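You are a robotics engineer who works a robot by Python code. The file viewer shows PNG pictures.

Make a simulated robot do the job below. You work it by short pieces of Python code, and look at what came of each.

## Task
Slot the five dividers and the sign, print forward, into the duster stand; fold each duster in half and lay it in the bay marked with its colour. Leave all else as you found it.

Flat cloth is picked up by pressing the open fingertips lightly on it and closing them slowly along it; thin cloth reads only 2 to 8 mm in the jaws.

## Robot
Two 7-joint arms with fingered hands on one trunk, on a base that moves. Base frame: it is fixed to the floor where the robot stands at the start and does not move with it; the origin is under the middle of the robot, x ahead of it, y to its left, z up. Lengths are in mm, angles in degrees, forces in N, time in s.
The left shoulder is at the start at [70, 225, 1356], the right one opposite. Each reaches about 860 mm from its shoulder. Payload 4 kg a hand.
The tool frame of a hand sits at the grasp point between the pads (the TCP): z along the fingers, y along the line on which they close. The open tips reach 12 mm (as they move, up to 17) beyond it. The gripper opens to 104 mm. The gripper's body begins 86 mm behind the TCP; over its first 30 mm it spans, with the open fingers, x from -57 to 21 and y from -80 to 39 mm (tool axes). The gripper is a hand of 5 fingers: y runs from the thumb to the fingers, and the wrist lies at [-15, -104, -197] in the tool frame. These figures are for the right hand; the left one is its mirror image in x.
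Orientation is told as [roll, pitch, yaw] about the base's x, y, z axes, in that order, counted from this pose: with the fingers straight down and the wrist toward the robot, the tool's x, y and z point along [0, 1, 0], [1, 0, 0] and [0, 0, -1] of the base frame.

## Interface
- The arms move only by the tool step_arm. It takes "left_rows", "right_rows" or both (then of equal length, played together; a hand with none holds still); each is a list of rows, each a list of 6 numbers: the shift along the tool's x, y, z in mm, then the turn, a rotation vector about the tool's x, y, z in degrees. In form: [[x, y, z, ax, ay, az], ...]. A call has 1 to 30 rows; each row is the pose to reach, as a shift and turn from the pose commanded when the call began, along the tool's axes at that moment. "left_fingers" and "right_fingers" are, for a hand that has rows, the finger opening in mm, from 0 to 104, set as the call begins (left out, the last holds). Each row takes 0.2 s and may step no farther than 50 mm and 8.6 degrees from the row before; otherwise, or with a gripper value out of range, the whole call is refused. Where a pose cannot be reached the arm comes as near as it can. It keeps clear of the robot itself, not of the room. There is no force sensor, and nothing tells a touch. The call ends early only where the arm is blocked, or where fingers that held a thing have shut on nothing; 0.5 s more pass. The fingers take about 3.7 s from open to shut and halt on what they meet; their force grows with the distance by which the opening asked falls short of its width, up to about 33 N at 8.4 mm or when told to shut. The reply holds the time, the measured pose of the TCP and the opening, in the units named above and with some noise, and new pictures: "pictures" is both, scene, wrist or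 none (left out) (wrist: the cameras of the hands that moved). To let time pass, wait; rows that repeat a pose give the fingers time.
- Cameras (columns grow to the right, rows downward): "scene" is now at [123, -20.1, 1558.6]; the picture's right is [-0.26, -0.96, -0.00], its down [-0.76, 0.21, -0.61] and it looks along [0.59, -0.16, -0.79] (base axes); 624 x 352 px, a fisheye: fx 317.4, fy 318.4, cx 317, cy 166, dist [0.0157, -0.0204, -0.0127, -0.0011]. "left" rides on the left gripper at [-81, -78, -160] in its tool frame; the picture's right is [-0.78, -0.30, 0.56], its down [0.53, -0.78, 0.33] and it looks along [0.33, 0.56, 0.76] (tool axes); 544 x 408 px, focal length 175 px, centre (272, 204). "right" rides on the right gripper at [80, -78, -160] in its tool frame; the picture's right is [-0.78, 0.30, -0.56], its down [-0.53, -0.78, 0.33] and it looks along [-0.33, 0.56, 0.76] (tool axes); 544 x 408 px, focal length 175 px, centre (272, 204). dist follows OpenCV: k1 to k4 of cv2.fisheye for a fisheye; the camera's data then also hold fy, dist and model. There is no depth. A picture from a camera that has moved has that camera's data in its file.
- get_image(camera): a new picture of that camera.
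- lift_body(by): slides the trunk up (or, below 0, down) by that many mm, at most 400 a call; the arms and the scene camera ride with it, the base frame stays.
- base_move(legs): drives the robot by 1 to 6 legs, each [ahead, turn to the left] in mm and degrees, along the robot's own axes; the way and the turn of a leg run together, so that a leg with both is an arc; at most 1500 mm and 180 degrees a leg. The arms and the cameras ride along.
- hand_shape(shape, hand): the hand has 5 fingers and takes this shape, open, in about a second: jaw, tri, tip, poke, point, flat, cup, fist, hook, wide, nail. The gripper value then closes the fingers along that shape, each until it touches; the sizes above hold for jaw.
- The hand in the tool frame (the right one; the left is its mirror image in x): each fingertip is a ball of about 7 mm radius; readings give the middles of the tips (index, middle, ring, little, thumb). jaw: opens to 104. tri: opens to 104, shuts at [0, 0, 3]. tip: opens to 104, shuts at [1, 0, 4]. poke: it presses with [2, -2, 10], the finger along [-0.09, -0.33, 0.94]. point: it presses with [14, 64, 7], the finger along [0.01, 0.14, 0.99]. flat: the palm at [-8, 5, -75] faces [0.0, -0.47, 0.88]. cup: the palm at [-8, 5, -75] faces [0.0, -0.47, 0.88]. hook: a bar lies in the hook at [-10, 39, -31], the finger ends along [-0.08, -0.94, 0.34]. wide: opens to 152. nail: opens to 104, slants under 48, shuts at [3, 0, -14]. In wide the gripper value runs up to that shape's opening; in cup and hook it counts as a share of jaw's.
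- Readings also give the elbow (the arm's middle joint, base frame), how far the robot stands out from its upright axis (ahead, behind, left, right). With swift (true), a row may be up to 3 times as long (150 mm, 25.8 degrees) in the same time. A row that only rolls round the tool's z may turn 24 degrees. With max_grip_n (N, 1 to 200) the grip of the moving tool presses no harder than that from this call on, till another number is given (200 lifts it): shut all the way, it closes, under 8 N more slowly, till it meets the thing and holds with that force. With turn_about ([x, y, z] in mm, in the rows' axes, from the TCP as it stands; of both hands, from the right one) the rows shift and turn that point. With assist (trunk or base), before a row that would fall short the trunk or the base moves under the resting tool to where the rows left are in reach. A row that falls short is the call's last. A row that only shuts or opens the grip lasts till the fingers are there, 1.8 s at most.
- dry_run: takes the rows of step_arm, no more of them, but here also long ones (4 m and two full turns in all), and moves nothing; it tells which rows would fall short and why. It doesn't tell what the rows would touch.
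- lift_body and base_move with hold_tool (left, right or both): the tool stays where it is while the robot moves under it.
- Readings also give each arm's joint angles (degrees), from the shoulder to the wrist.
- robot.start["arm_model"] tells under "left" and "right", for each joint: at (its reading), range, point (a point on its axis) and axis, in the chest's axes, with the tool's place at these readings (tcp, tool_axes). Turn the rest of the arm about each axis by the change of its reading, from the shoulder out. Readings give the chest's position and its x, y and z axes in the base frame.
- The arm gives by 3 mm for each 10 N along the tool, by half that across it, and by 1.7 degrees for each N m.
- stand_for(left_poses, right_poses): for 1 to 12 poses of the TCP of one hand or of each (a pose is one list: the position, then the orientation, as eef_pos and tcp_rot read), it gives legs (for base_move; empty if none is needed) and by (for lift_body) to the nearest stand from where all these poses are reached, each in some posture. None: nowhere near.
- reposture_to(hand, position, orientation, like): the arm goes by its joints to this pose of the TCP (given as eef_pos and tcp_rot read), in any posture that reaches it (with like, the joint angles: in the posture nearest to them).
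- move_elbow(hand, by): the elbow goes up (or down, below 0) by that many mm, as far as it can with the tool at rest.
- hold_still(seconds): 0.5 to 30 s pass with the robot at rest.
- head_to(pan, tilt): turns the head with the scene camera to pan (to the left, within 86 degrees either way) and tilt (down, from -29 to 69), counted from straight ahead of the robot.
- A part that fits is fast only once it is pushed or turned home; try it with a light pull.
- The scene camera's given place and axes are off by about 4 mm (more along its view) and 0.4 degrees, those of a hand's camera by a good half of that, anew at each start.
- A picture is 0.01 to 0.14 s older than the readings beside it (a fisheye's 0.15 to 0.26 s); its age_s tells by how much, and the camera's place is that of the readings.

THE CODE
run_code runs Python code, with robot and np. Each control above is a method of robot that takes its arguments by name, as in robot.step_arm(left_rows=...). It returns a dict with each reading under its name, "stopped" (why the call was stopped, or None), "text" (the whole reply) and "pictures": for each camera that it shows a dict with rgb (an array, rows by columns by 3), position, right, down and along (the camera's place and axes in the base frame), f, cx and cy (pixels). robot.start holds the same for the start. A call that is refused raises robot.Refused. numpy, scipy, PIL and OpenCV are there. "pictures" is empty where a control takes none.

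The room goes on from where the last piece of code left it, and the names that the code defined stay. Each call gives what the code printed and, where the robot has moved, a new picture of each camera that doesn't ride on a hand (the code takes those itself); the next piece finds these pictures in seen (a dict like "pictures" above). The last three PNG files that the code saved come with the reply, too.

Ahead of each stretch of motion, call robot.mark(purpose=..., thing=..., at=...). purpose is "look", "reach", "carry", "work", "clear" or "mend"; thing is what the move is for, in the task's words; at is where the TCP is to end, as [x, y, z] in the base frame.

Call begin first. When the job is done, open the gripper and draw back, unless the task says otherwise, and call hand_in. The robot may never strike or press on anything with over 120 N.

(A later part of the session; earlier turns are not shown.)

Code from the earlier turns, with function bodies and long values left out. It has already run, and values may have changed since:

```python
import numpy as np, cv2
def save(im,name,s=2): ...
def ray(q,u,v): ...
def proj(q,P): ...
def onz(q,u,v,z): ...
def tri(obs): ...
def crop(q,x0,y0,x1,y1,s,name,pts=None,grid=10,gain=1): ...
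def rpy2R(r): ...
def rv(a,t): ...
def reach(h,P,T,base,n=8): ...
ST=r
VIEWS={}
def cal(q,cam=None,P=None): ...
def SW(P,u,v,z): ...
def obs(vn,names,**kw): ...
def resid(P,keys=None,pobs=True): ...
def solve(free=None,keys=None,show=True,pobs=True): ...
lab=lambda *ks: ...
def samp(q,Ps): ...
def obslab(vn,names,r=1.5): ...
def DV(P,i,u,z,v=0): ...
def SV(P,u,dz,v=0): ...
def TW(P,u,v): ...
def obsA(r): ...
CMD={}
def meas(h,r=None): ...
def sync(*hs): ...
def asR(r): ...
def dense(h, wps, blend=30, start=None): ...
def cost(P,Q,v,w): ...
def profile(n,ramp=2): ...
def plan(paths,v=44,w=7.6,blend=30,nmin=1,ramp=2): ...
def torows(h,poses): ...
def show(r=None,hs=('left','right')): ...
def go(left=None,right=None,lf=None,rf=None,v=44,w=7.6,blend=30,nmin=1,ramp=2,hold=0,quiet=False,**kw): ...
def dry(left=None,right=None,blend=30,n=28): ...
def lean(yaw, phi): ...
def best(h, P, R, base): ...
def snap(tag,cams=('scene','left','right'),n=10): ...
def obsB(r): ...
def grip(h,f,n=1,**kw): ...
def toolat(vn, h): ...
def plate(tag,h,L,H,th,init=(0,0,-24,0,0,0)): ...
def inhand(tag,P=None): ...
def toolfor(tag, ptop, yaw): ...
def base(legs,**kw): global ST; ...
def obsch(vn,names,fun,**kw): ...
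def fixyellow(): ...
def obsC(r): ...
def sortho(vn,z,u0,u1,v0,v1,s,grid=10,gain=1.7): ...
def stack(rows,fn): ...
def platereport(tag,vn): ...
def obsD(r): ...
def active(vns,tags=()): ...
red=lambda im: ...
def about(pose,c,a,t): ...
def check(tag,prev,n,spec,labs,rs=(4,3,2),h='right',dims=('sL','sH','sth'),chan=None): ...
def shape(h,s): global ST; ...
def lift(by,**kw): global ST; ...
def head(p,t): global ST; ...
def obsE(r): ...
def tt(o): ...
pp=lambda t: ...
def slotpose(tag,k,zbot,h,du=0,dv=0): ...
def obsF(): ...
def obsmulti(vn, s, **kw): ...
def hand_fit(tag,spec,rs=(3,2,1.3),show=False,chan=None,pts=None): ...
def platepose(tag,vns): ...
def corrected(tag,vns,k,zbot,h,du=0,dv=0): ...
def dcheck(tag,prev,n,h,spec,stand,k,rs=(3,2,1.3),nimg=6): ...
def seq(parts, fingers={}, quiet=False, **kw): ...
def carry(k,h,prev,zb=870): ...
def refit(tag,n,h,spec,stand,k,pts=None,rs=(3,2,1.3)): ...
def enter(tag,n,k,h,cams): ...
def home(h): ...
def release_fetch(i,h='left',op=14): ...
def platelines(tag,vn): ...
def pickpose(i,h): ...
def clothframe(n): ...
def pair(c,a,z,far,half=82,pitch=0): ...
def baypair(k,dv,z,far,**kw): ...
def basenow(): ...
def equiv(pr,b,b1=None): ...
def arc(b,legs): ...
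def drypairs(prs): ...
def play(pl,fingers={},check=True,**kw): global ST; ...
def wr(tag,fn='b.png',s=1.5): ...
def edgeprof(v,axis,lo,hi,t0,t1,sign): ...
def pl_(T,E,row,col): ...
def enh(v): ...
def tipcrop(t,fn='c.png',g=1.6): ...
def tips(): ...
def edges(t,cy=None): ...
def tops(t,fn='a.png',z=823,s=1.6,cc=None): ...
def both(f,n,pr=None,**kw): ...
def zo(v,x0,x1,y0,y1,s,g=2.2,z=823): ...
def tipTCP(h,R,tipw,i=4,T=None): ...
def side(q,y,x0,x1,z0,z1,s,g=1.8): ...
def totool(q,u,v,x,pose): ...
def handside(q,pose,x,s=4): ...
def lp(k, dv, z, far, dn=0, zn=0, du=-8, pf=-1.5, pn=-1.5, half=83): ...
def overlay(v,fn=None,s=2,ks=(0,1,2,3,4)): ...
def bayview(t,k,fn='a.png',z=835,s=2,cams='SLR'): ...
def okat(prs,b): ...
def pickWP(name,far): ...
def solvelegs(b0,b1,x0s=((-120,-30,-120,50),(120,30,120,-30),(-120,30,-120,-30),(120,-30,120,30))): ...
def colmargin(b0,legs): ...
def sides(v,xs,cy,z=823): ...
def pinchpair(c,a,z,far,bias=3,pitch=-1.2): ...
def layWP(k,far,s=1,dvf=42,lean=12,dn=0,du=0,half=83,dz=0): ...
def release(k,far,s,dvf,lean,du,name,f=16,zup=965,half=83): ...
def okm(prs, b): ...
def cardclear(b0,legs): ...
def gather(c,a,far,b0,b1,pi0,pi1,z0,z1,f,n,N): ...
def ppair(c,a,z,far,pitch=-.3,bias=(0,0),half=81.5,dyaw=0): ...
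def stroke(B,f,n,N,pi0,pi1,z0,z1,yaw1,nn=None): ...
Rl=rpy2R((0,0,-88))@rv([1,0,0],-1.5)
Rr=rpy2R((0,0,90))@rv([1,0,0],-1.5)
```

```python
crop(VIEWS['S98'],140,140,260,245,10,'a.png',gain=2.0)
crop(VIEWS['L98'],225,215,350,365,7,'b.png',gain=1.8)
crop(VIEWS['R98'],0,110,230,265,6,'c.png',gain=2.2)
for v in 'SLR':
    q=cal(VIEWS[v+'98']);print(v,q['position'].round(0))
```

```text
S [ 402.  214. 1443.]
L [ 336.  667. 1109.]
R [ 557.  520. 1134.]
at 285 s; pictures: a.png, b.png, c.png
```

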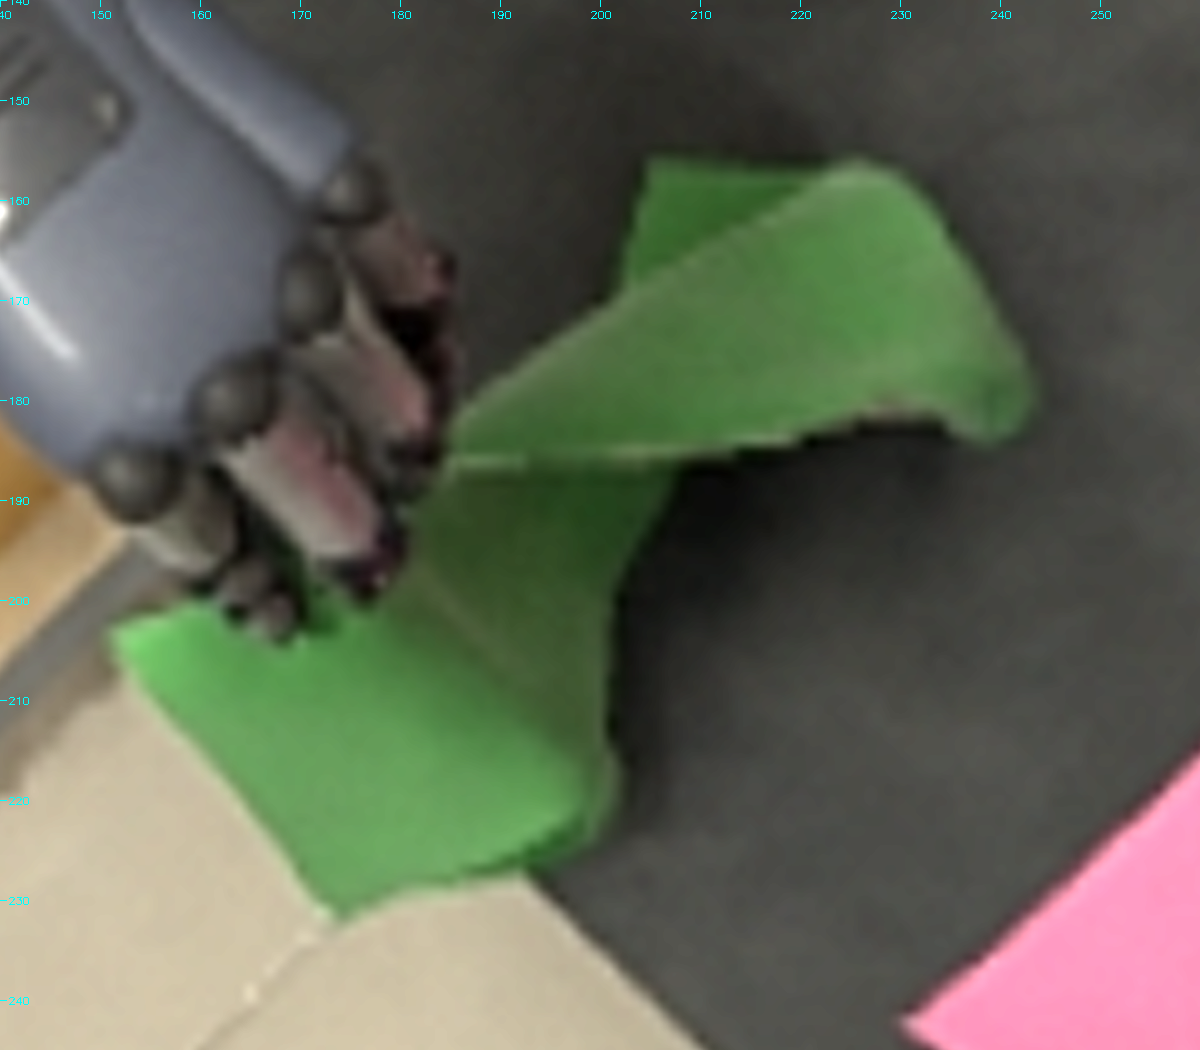

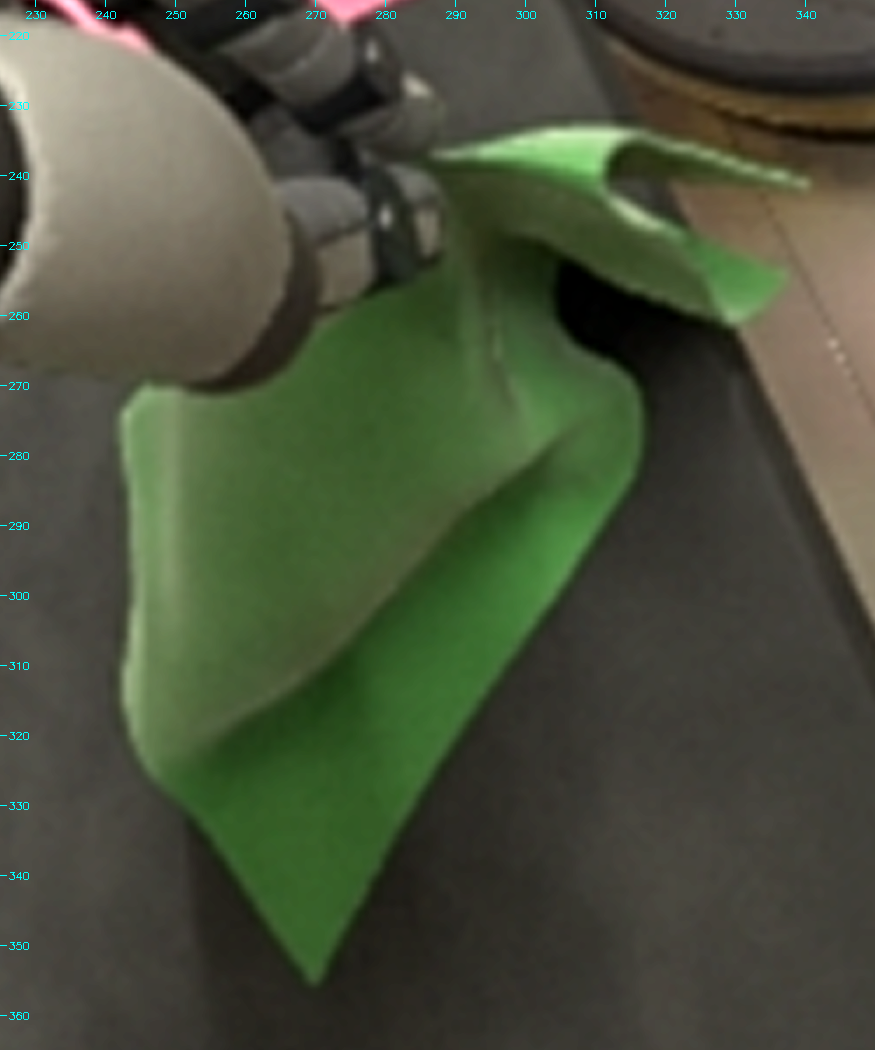

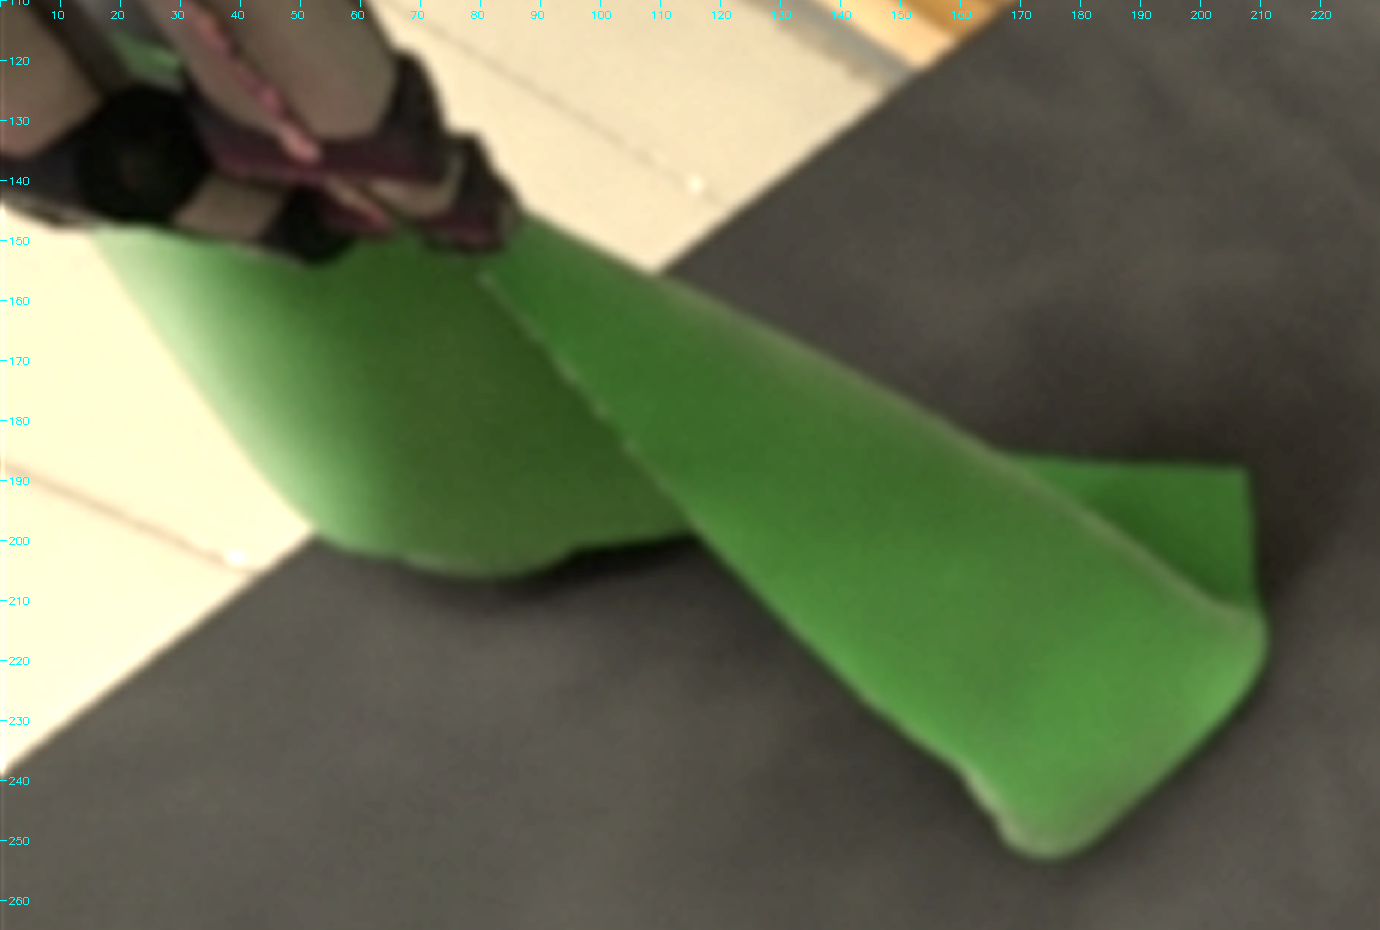

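```python
S=cal(VIEWS['S98']);L=cal(VIEWS['L98']);Rr=cal(VIEWS['R98'])
def dens(c,n=40):
    c=np.array(c,float);return np.vstack([np.linspace(a,b,n,endpoint=False) for a,b in zip(c[:-1],c[1:])]+[c[-1:]])
def match(qa,ca,qb,cb):
    out=[]
    cb=dens(cb);Db=np.array([ray(qb,*p) for p in cb])
    for p in ca:
        d=ray(qa,*p);n=np.cross(d,qb['position']-qa['position']);n/=np.linalg.norm(n)
        e=Db@n;i=np.argmin(abs(e))
        out.append((p,cb[i].round(1).tolist(),tri([(qa,*p),(qb,*cb[i])])[0].tolist(),round(abs(e[i])*600,1)))
    return out
Sr=[(185,186.5),(200,186.5),(210,185.8),(220,184),(226,182.3),(231,181.5),(235,182.5),(238,184.3),(241,183),(243.5,179),(241.5,173),(236,165),(231,158.5),(226,155.8)]
Rr1=[(88,165),(103,183),(115,198),(130,213),(145,227),(160,239),(167,249),(174,253),(182,250),(195,238),(207,226)]
for o in match(Rr,Rr1,S,Sr):print(o)
Sl=[(186,181),(195,174),(203,169),(213,163),(222,157),(226,155.8)]
for o in match(Rr,[(110,156),(130,166),(150,176),(165,185),(185,198),(202,210)],S,Sl):print(o)
print('corner',tri([(S,204.7,155.5),(L,270,356),(Rr,207.5,187.7)]))
# far hem
Lh=[(270,356),(260,342),(252,331),(245,324),(242.5,315),(243.5,300),(243,285),(242,275),(245,270)]
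Sh=[(204.7,155.5),(222,157),(226,155.8),(231,158.5),(236,165),(241.5,173),(243.5,179),(241,183),(238,184.3)]
for o in match(L,Lh,S,Sh):print(o)
Rh=[(207.5,187.7),(209,208),(211,217),(207,226),(195,238),(182,250),(174,253),(167,249)]
for o in match(L,Lh,Rr,Rh):print(o)
print('near corners',tri([(S,174,232),(L,340.5,241)]),'near crest',tri([(S,151,203.5),(L,311.5,240)]))
```

```text
((88, 165), [186.5, 186.5], [460.5, 592.4, 928.4], np.float64(0.3))
((103, 183), [194.8, 186.5], [473.9, 588.7, 914.0], np.float64(0.1))
((115, 198), [202.5, 186.3], [486.9, 584.5, 901.5], np.float64(0.1))
((130, 213), [211.5, 185.5], [503.7, 581.6, 885.1], np.float64(0.1))
((145, 227), [221.0, 183.7], [523.4, 578.3, 869.6], np.float64(0.1))
((160, 239), [226.4, 156.0], [549.9, 553.8, 965.8], np.float64(0.0))
((167, 249), [233.0, 161.1], [558.9, 554.1, 937.5], np.float64(0.0))
((174, 253), [239.2, 169.6], [568.6, 562.3, 885.9], np.float64(0.0))
((182, 250), [241.1, 172.4], [577.3, 576.5, 849.0], np.float64(0.0))
((195, 238), [241.4, 182.3], [597.5, 639.4, 707.4], np.float64(0.0))
((207, 226), [237.3, 183.9], [624.8, 733.8, 555.4], np.float64(0.0))
((110, 156), [186.0, 181.0], [466.8, 608.4, 926.6], np.float64(6.6))
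((130, 166), [186.0, 181.0], [471.8, 627.0, 896.7], np.float64(0.0))
((150, 176), [192.3, 176.1], [490.9, 634.7, 883.8], np.float64(0.0))
((165, 185), [198.8, 171.6], [509.6, 638.4, 874.8], np.float64(0.1))
((185, 198), [209.0, 165.4], [539.4, 643.9, 858.5], np.float64(0.1))
((202, 210), [219.5, 158.6], [570.6, 645.3, 848.3], np.float64(0.1))
corner (array([558.3, 701.1, 822.8]), [[-0.3, 0.5], [-0.7, 0.9], [-0.0, 0.3]])
((270, 356), [223.0, 156.7], [606.6, 707.8, 757.9], np.float64(0.0))
((260, 342), [228.4, 157.1], [609.4, 681.7, 776.5], np.float64(0.0))
((252, 331), [228.9, 157.4], [601.3, 661.2, 803.5], np.float64(0.0))
((245, 324), [227.2, 156.5], [592.6, 648.5, 829.0], np.float64(0.0))
((242.5, 315), [231.2, 158.8], [593.5, 634.0, 831.1], np.float64(0.0))
((243.5, 300), [236.7, 166.0], [589.0, 610.6, 827.7], np.float64(0.1))
((243, 285), [241.6, 173.2], [582.1, 585.6, 830.4], np.float64(0.1))
((242, 275), [243.0, 177.5], [573.8, 569.7, 838.3], np.float64(0.1))
((245, 270), [241.7, 181.9], [563.8, 563.7, 838.8], np.float64(0.0))
((270, 356), [207.6, 189.7], [560.3, 700.8, 818.1], np.float64(0.1))
((260, 342), [208.5, 200.9], [572.7, 679.7, 821.1], np.float64(0.2))
((252, 331), [209.8, 211.6], [584.8, 661.5, 822.5], np.float64(0.1))
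((245, 324), [210.7, 217.7], [590.8, 648.6, 830.8], np.float64(0.1))
((242.5, 315), [207.6, 224.6], [592.2, 634.1, 832.4], np.float64(0.3))
((243.5, 300), [197.7, 235.3], [587.4, 611.0, 829.5], np.float64(0.3))
((243, 285), [185.6, 246.7], [580.3, 586.2, 832.4], np.float64(0.2))
((242, 275), [174.8, 252.7], [571.4, 570.7, 841.0], np.float64(0.1))
((245, 270), [167.0, 249.0], [558.6, 568.2, 846.7], np.float64(8.3))
near corners (array([377. , 591.7, 841.6]), [[-0.3, 0.5], [-0.8, 0.5]]) near crest (array([385.1, 608.3, 946.4]), [[-0.1, 0.3], [-0.5, 0.4]])
at 285 s; pictures: none, as the robot has not moved
```

```python
Rg=rv([0,1,0],15)@rpy2R((0,0,90))@rv([1,0,0],-6)
Pg=np.array([537,591,839.5])
T=np.array(ST['right_fingertips']);print((Pg+T@Rg.T).round(1))
robot.mark(purpose='mend',thing='green duster',at=Pg.tolist())
go(right=[(np.array([575,591,893.]),Rg),(Pg,Rg)],rf=47,v=20,w=4,ramp=3,blend=20)
tips()
snap(99);wr(99)
crop(VIEWS['S99'],140,120,280,245,8,'a.png',gain=2.0)
crop(VIEWS['R99'],150,150,360,340,6,'c.png',gain=2.0)
```

```text
[[530.7 623.1 841. ]
 [547.2 623.8 835.3]
 [563.5 623.1 835.6]
 [583.  623.7 843.4]
 [535.1 558.6 832.7]]
right [536.1, 591.9, 839.3] [14.9, -5.6, 88.7] open 47.8 q [56.5, 11.8, -88.0, 85.3, 39.5, -40.4, 47.0] elb [747.0, 200.0, 1066.0] err [-0.9  0.9 -0.2]
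t 287.3 chest [313.3, 135.0, 1245.6] stopped None
left open 0.0 tool [[-6.0, 2.5, 4.0], [10.3, 3.0, 5.1], [27.6, -0.4, 0.1], [42.6, 1.0, -11.8], [0.4, -10.6, 4.0]] bottom z [940.9 939.9 944.9 956.9 940.6]
right open 47.8 tool [[6.3, 29.8, 4.4], [-10.8, 30.7, 4.1], [-26.2, 31.1, 0.4], [-42.8, 32.7, -11.9], [-0.8, -31.6, 2.9]] bottom z [832.6 828.6 828.2 836.  826.2]
at 287 s; pictures: scene, b.png, a.png, c.png
```

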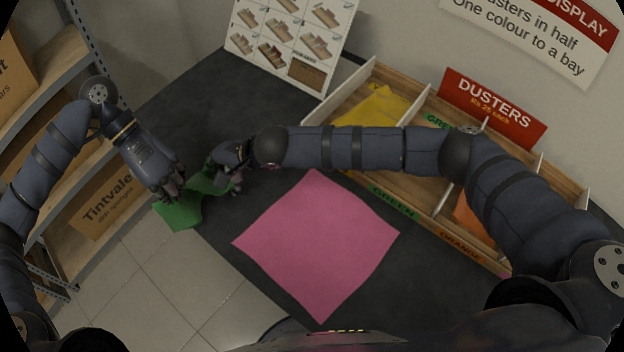

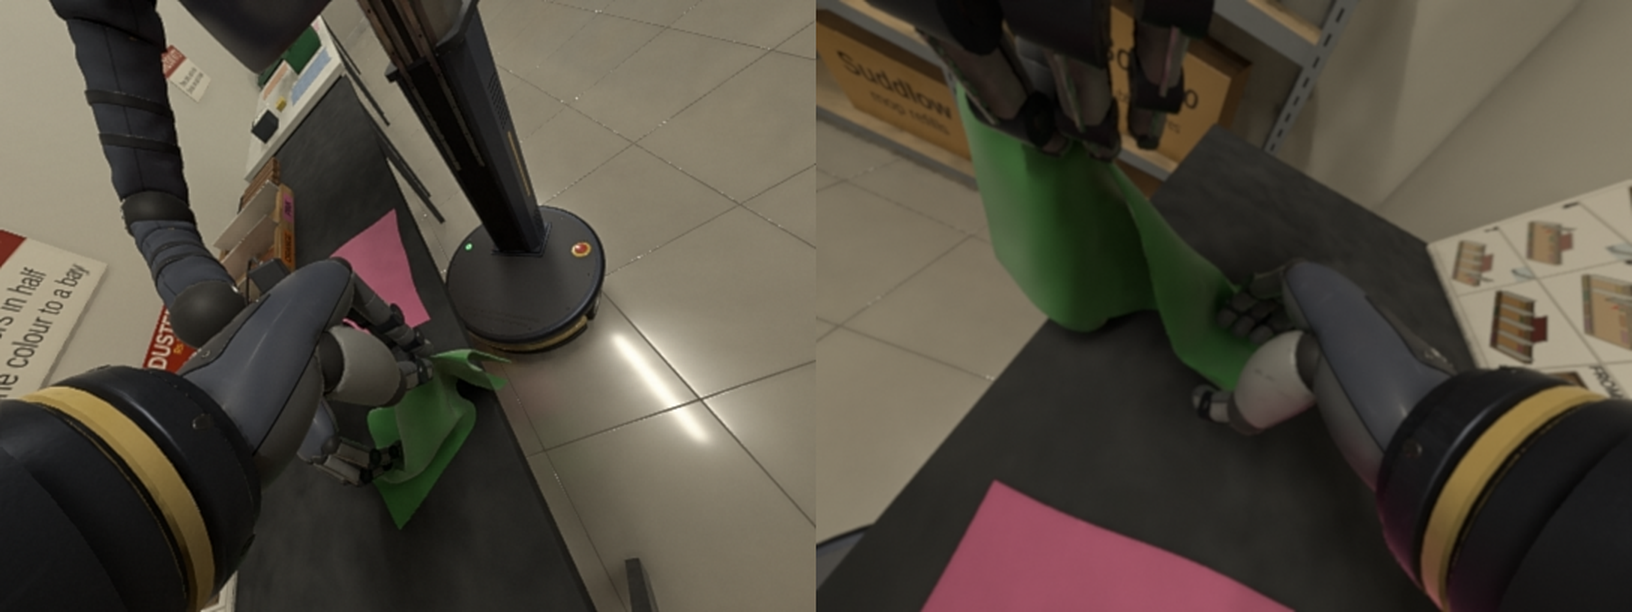

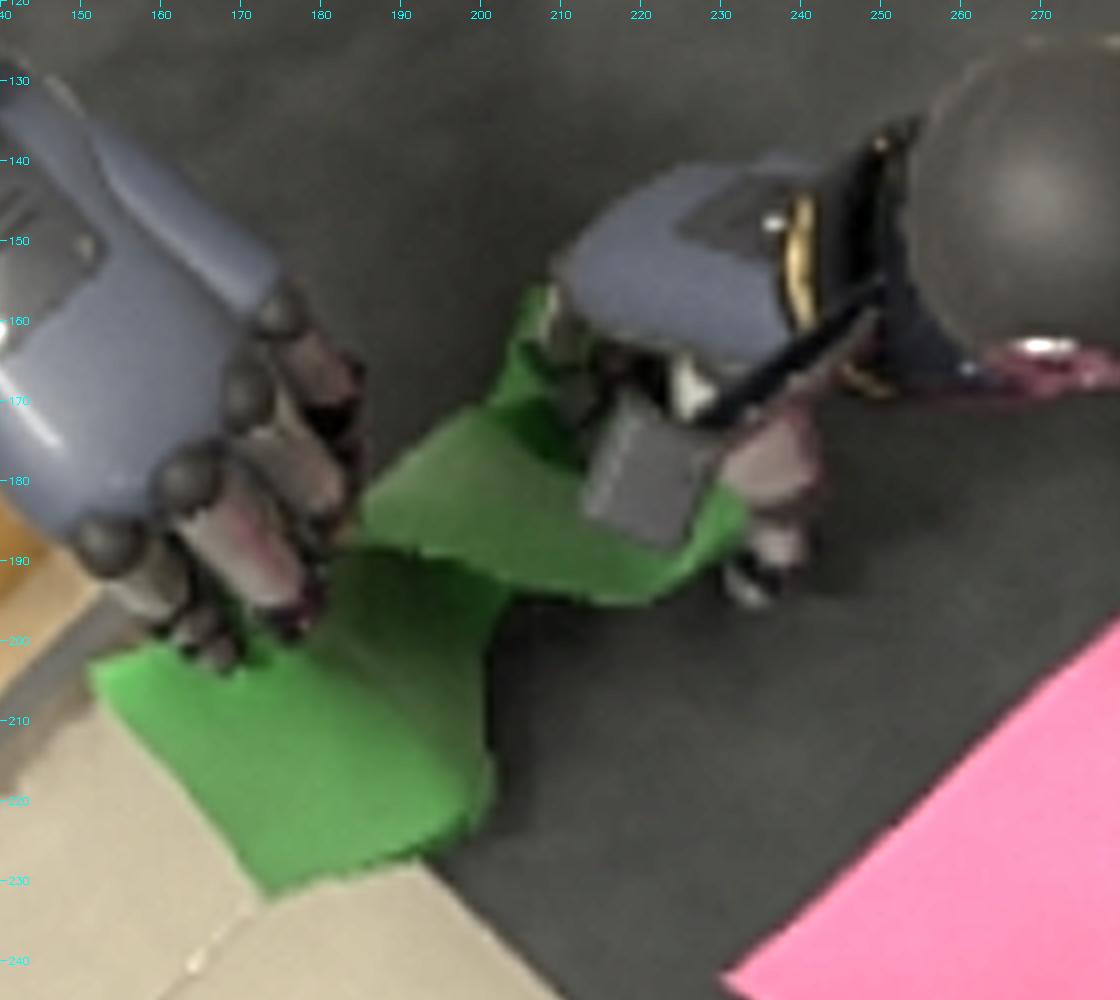

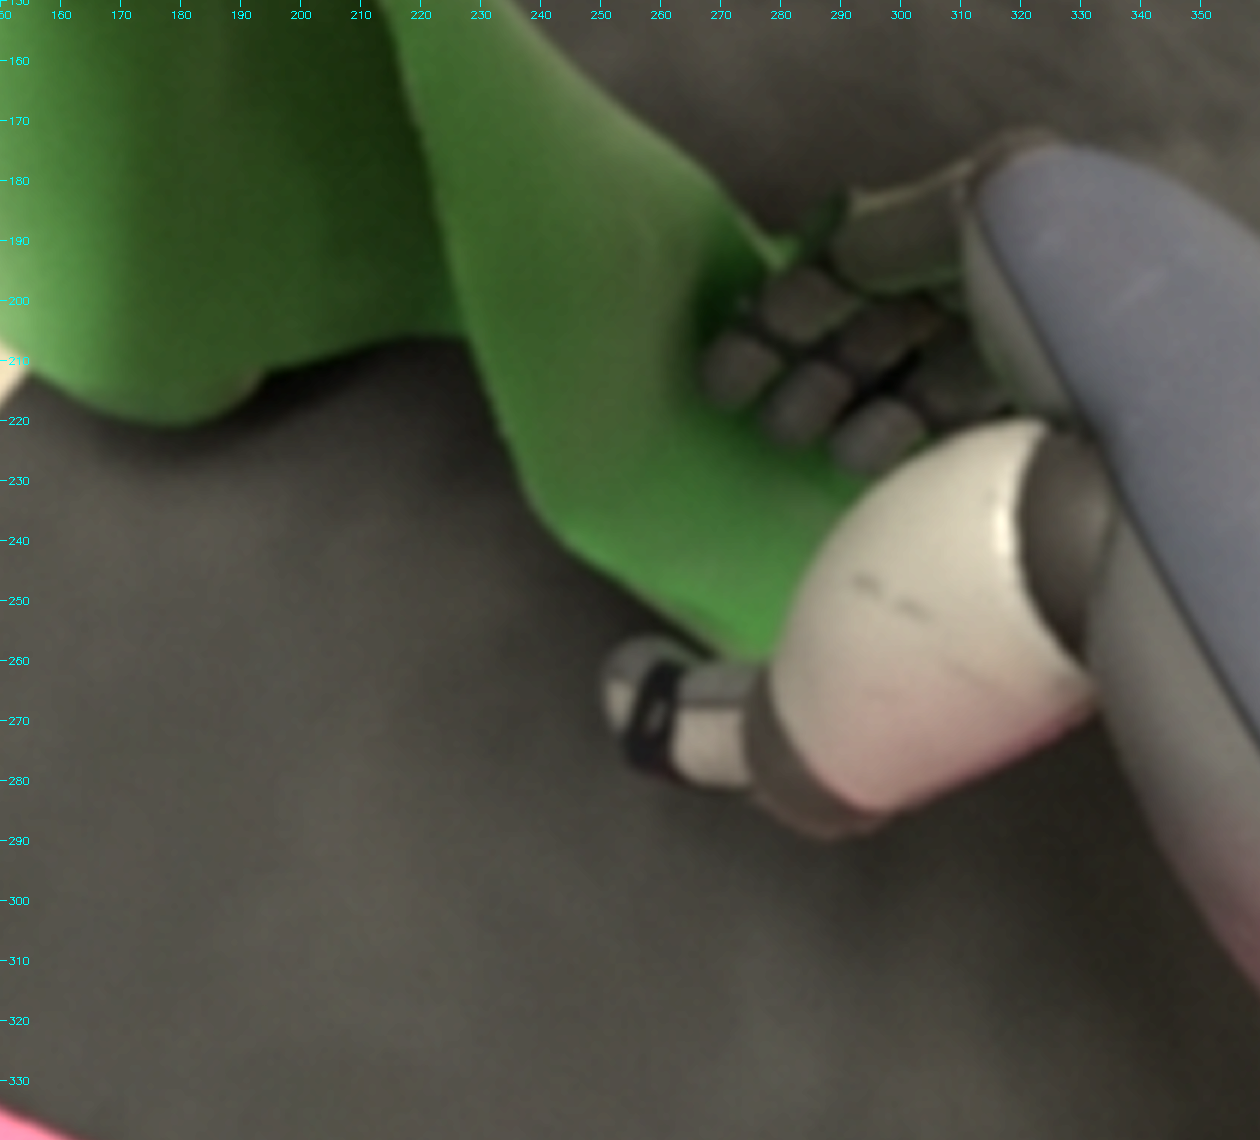

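```python
S=cal(VIEWS['S99']);Rr=cal(VIEWS['R99'])
print(tri([(S,221.5,195.5),(Rr,240,237)]),tri([(S,231,185),(Rr,270,259)]))
P,R=CMD['right']
R2=rv([0,1,0],15)@rpy2R((0,0,90))@rv([1,0,0],-3)
rows=[(P+np.array([0,-3,-1.5])*t, rv([0,1,0],15)@rpy2R((0,0,90))@rv([1,0,0],-6+3*t)) for t in (np.arange(8)+1)/8]
try: play({'right':rows},{'right':16},max_grip_n=6)
except RuntimeError as e: print(e)
show(hs=('right',));tips()
snap(100)
crop(VIEWS['S100'],140,120,280,245,8,'a.png',gain=2.0)
crop(VIEWS['L100'],190,215,350,365,7,'b.png',gain=1.8)
crop(VIEWS['R100'],150,150,360,340,6,'c.png',gain=2.0)
```

```text
(array([508.4, 576.9, 838.9]), [[-1.2, -0.1], [0.9, 2.5]]) (array([532.7, 552.7, 879.1]), [[-0.1, 0.2], [0.5, -0.0]])
right [536.7, 589.5, 838.2] [15.0, -2.9, 89.2] open 15.4 q [58.0, 11.1, -88.8, 84.1, 44.2, -41.8, 44.8] elb [747.0, 206.0, 1072.0] err [-0.3  1.5  0.2]
t 289.4 chest [313.3, 135.0, 1245.6] stopped None
left open 0.0 tool [[-6.0, 2.5, 4.0], [10.3, 3.0, 5.1], [27.6, -0.4, 0.1], [42.6, 1.0, -11.8], [0.4, -10.6, 4.0]] bottom z [940.9 939.9 944.9 956.9 940.6]
right open 15.4 tool [[6.2, 12.0, 3.0], [-11.3, 13.2, 2.4], [-27.3, 9.5, 0.5], [-43.2, 11.5, -12.4], [-0.2, -11.1, 1.2]] bottom z [830.5 826.6 824.1 832.6 829.4]
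at 290 s; pictures: scene, a.png, b.png, c.png
```

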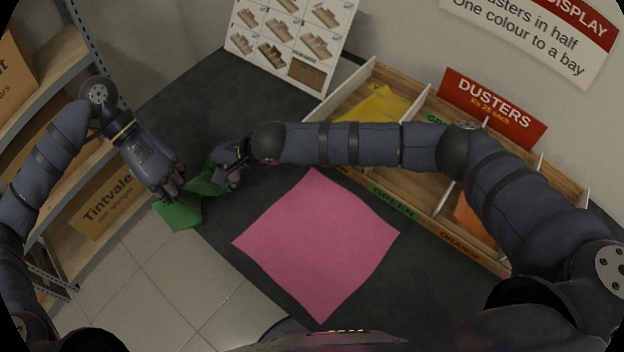

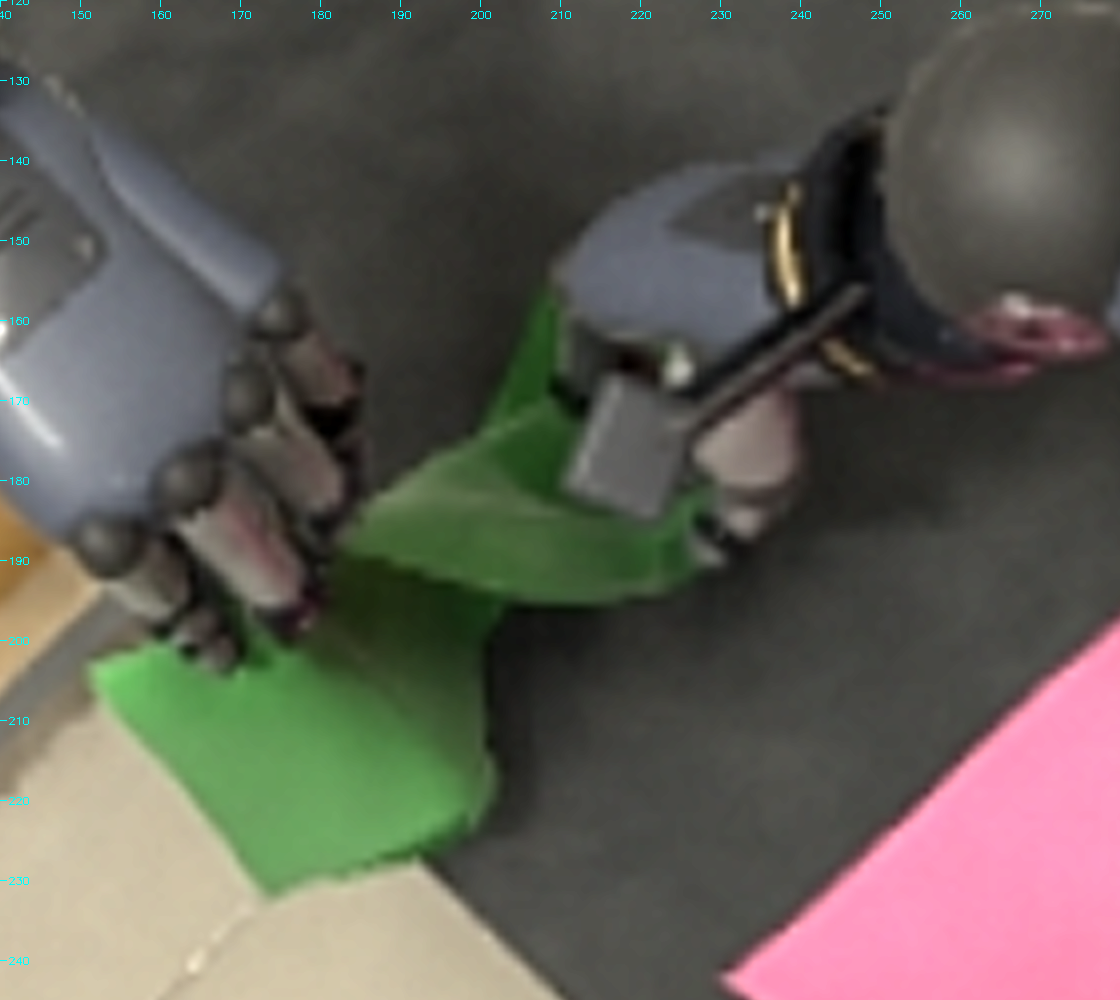

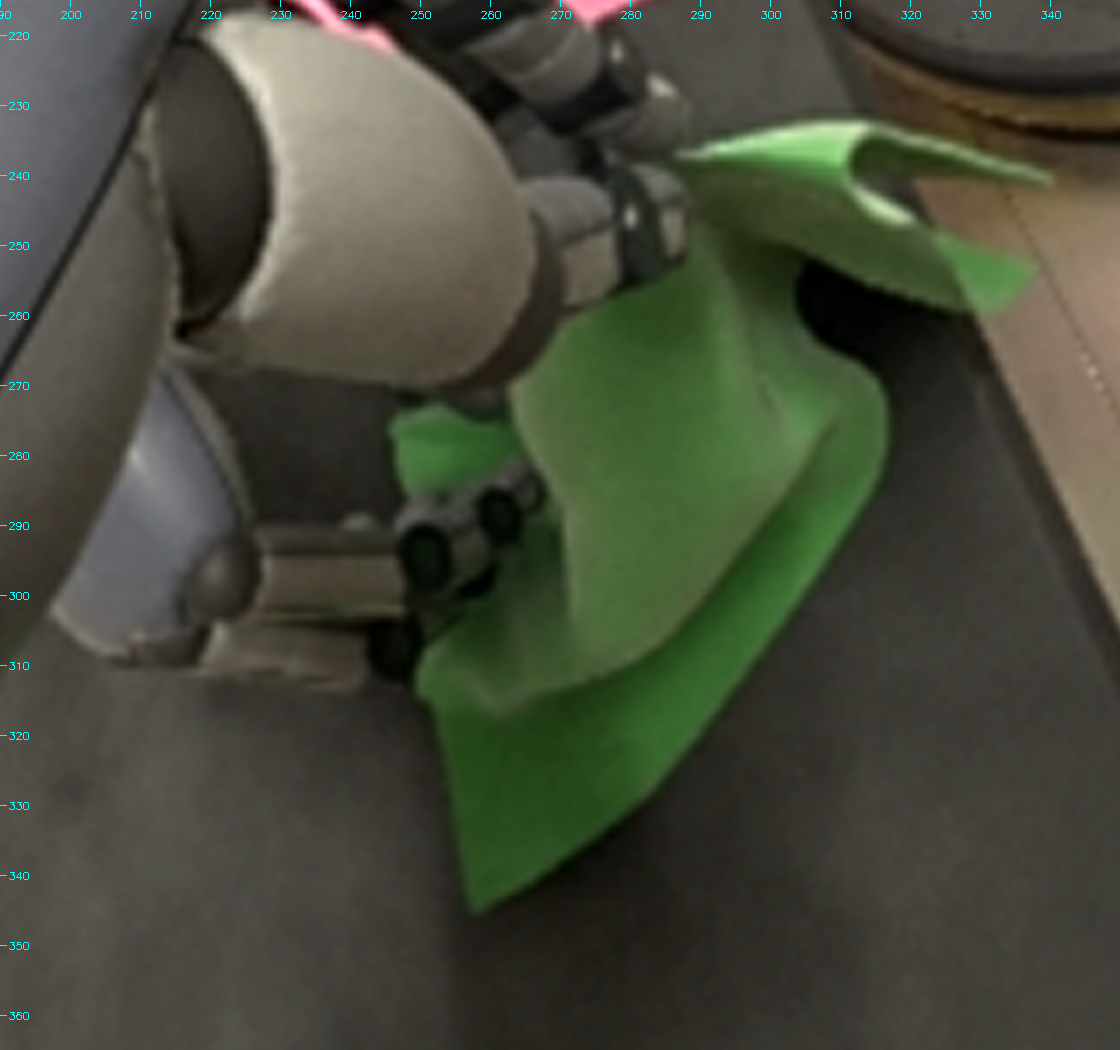

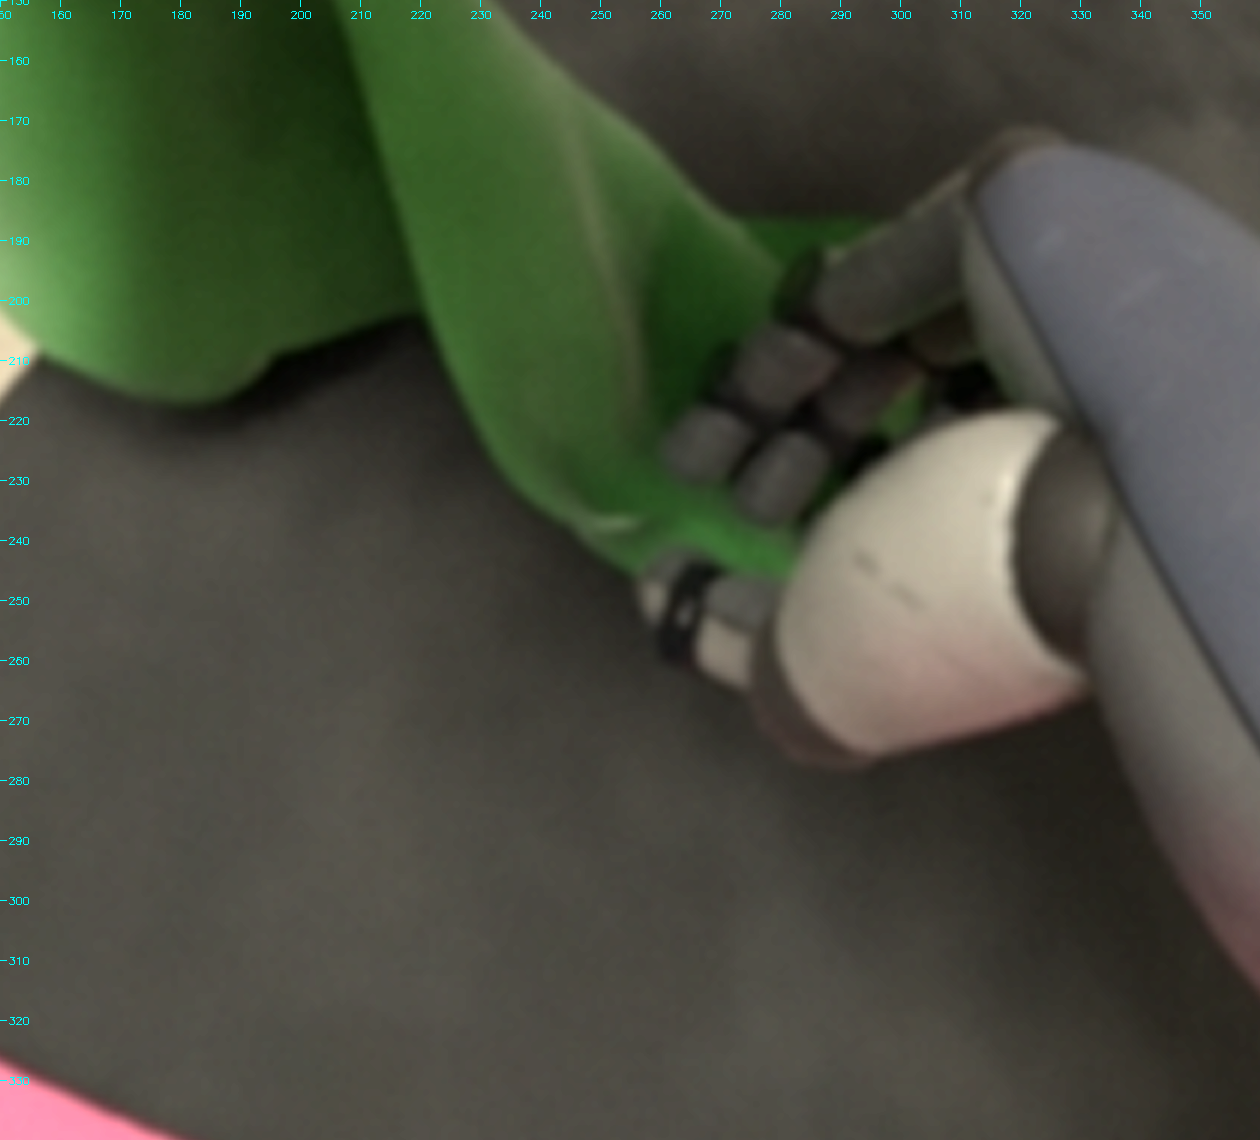

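```python
S=cal(VIEWS['S100']);Rr=cal(VIEWS['R100']);L=cal(VIEWS['L100'])
p,R=meas('right');Tw=p+np.array(ST['right_fingertips'])@R.T;print(Tw.round(1))
im=np.clip(VIEWS['R100']['rgb']*2.4,0,255).astype(np.uint8)
crop(im,225,200,305,275,14,'c.png',pts=[proj(Rr,t) for t in Tw]+[proj(Rr,p+R@[0,0,z]) for z in(10,0,-10,-20)],grid=10)
crop(VIEWS['S100'],200,165,250,205,24,'a.png',gain=2.2,pts=[proj(S,t) for t in Tw],grid=5)
crop(VIEWS['L100'],235,255,285,305,20,'b.png',gain=2.0,pts=[proj(L,t) for t in Tw],grid=5)
print(tri([(S,222.5,187),(Rr,247,237)]),onz(L,258,345,823))
```

```text
[[530.1 601.6 837.5]
 [547.2 602.8 833.6]
 [563.1 599.  831.1]
 [581.8 600.3 839.6]
 [536.4 578.5 836.4]]
(array([509.9, 547.7, 907.8]), [[-1.3, 0.3], [2.4, 3.7]]) [576.40480643 682.70853786 823.        ]
at 290 s; pictures: c.png, a.png, b.png
```

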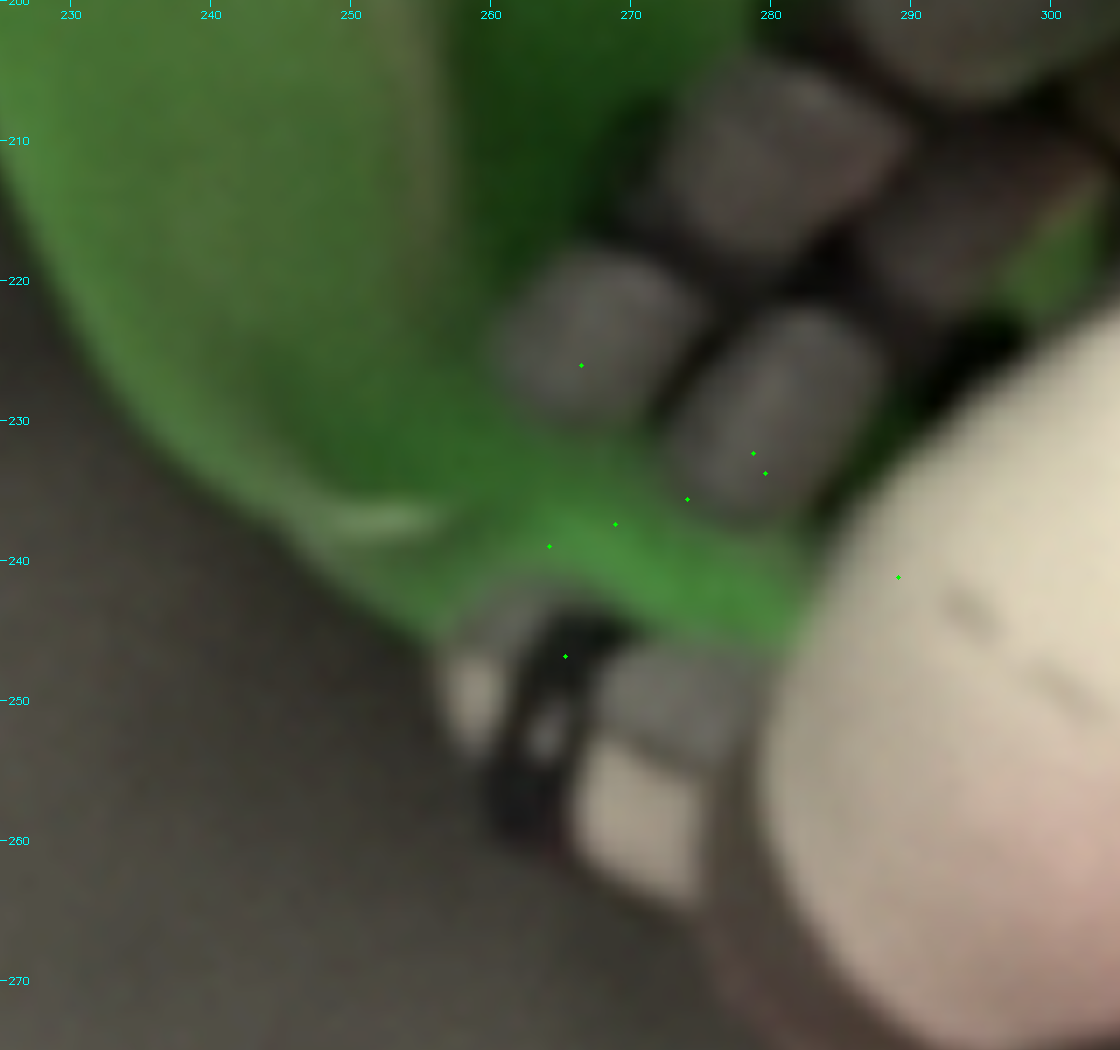

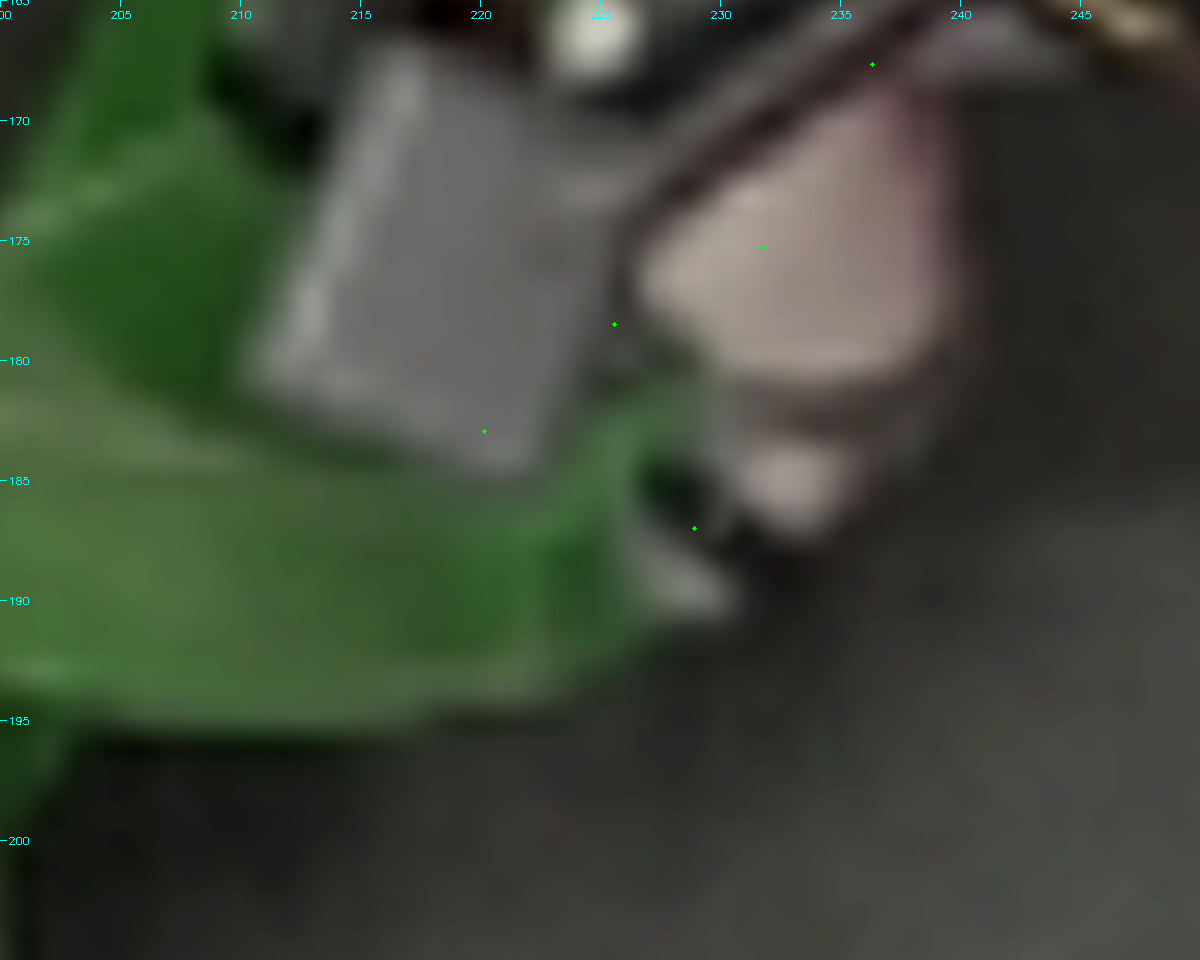

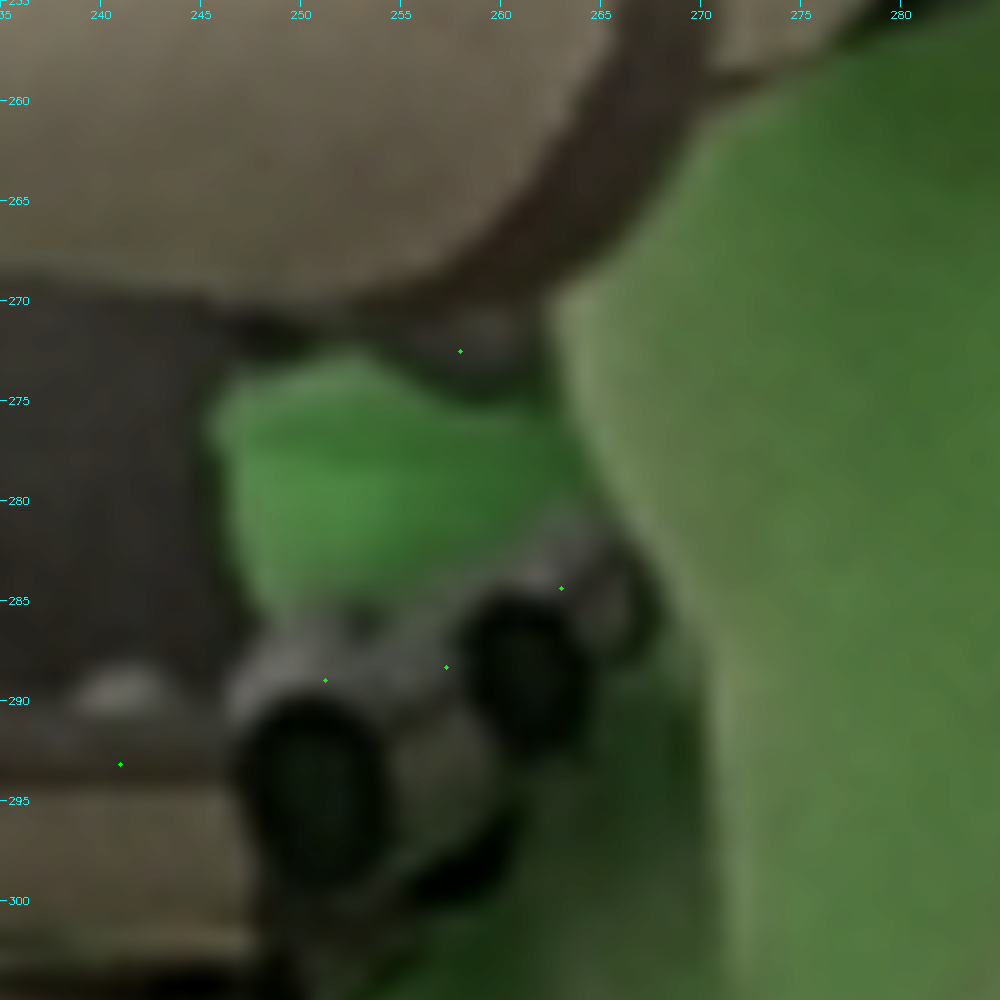

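```python
def Rt(tilt,pit,yaw=90): return rv([0,1,0],tilt)@rpy2R((0,0,yaw))@rv([1,0,0],pit)
R1=Rt(15,-14);R2=Rt(15,-28)
P1=tipTCP('right',R1,[540,562,842],T=[0,-24,3]);P2=tipTCP('right',R2,[543,548,831.5],T=[0,-35.5,3]);print(P1,P2)
P3=tipTCP('right',R2,[543,586,831],T=[0,-35.5,3])
print(robot.dry_run(right_rows=torows('right',[(P1,R1),(P2,R2),(P3,R2)]))['text'])
print(reach('right',P2,R2,basenow(),n=3))
```

```text
[542.2561289  584.56133174 850.41998767] [547.9991114  577.93622486 850.15693776]
every row is in reach
right fingertips at the last pose, as now bent (base frame): [[542.0, 629.0, 853.0], [559.0, 629.0, 849.0], [575.0, 624.0, 846.0], [593.0, 620.0, 853.0], [546.0, 606.0, 842.0]]
(33, array([ 17.,  10., -50.,  95.,  18., -33.,  18.]))
at 290 s; pictures: scene
```

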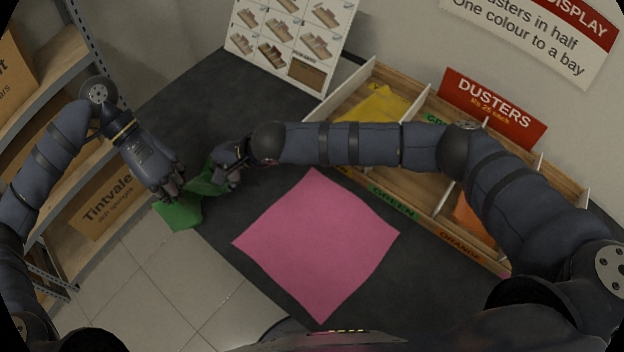

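```python
go(right=[(P1,R1),(P2,R2)],rf=56,v=8,w=3,ramp=2,blend=10,nmin=9)
tips()
snap(101)
crop(VIEWS['S101'],140,120,280,245,8,'a.png',gain=2.0)
crop(VIEWS['L101'],190,215,350,365,7,'b.png',gain=1.8)
crop(VIEWS['R101'],150,130,360,320,6,'c.png',gain=2.0)
```

```text
right [547.9, 578.5, 850.1] [17.0, -26.7, 82.1] open 54.7 q [36.8, 19.3, -75.4, 95.3, 0.9, -29.7, 60.8] elb [725.0, 113.0, 994.0] err [-0.1  0.6 -0.1]
t 292.3 chest [313.3, 134.8, 1245.2] stopped None
left open 0.0 tool [[-6.0, 2.5, 4.0], [10.3, 3.0, 5.1], [27.6, -0.4, 0.1], [42.6, 1.0, -11.8], [0.4, -10.6, 4.0]] bottom z [941.1 940.1 945.1 957.1 940.8]
right open 54.7 tool [[6.7, 34.5, 4.4], [-10.9, 35.3, 4.1], [-28.1, 35.7, 0.6], [-42.6, 36.7, -11.9], [-0.1, -36.6, 2.7]] bottom z [856.6 852.6 851.3 858.6 824.3]
at 292 s; pictures: scene, a.png, b.png, c.png
```

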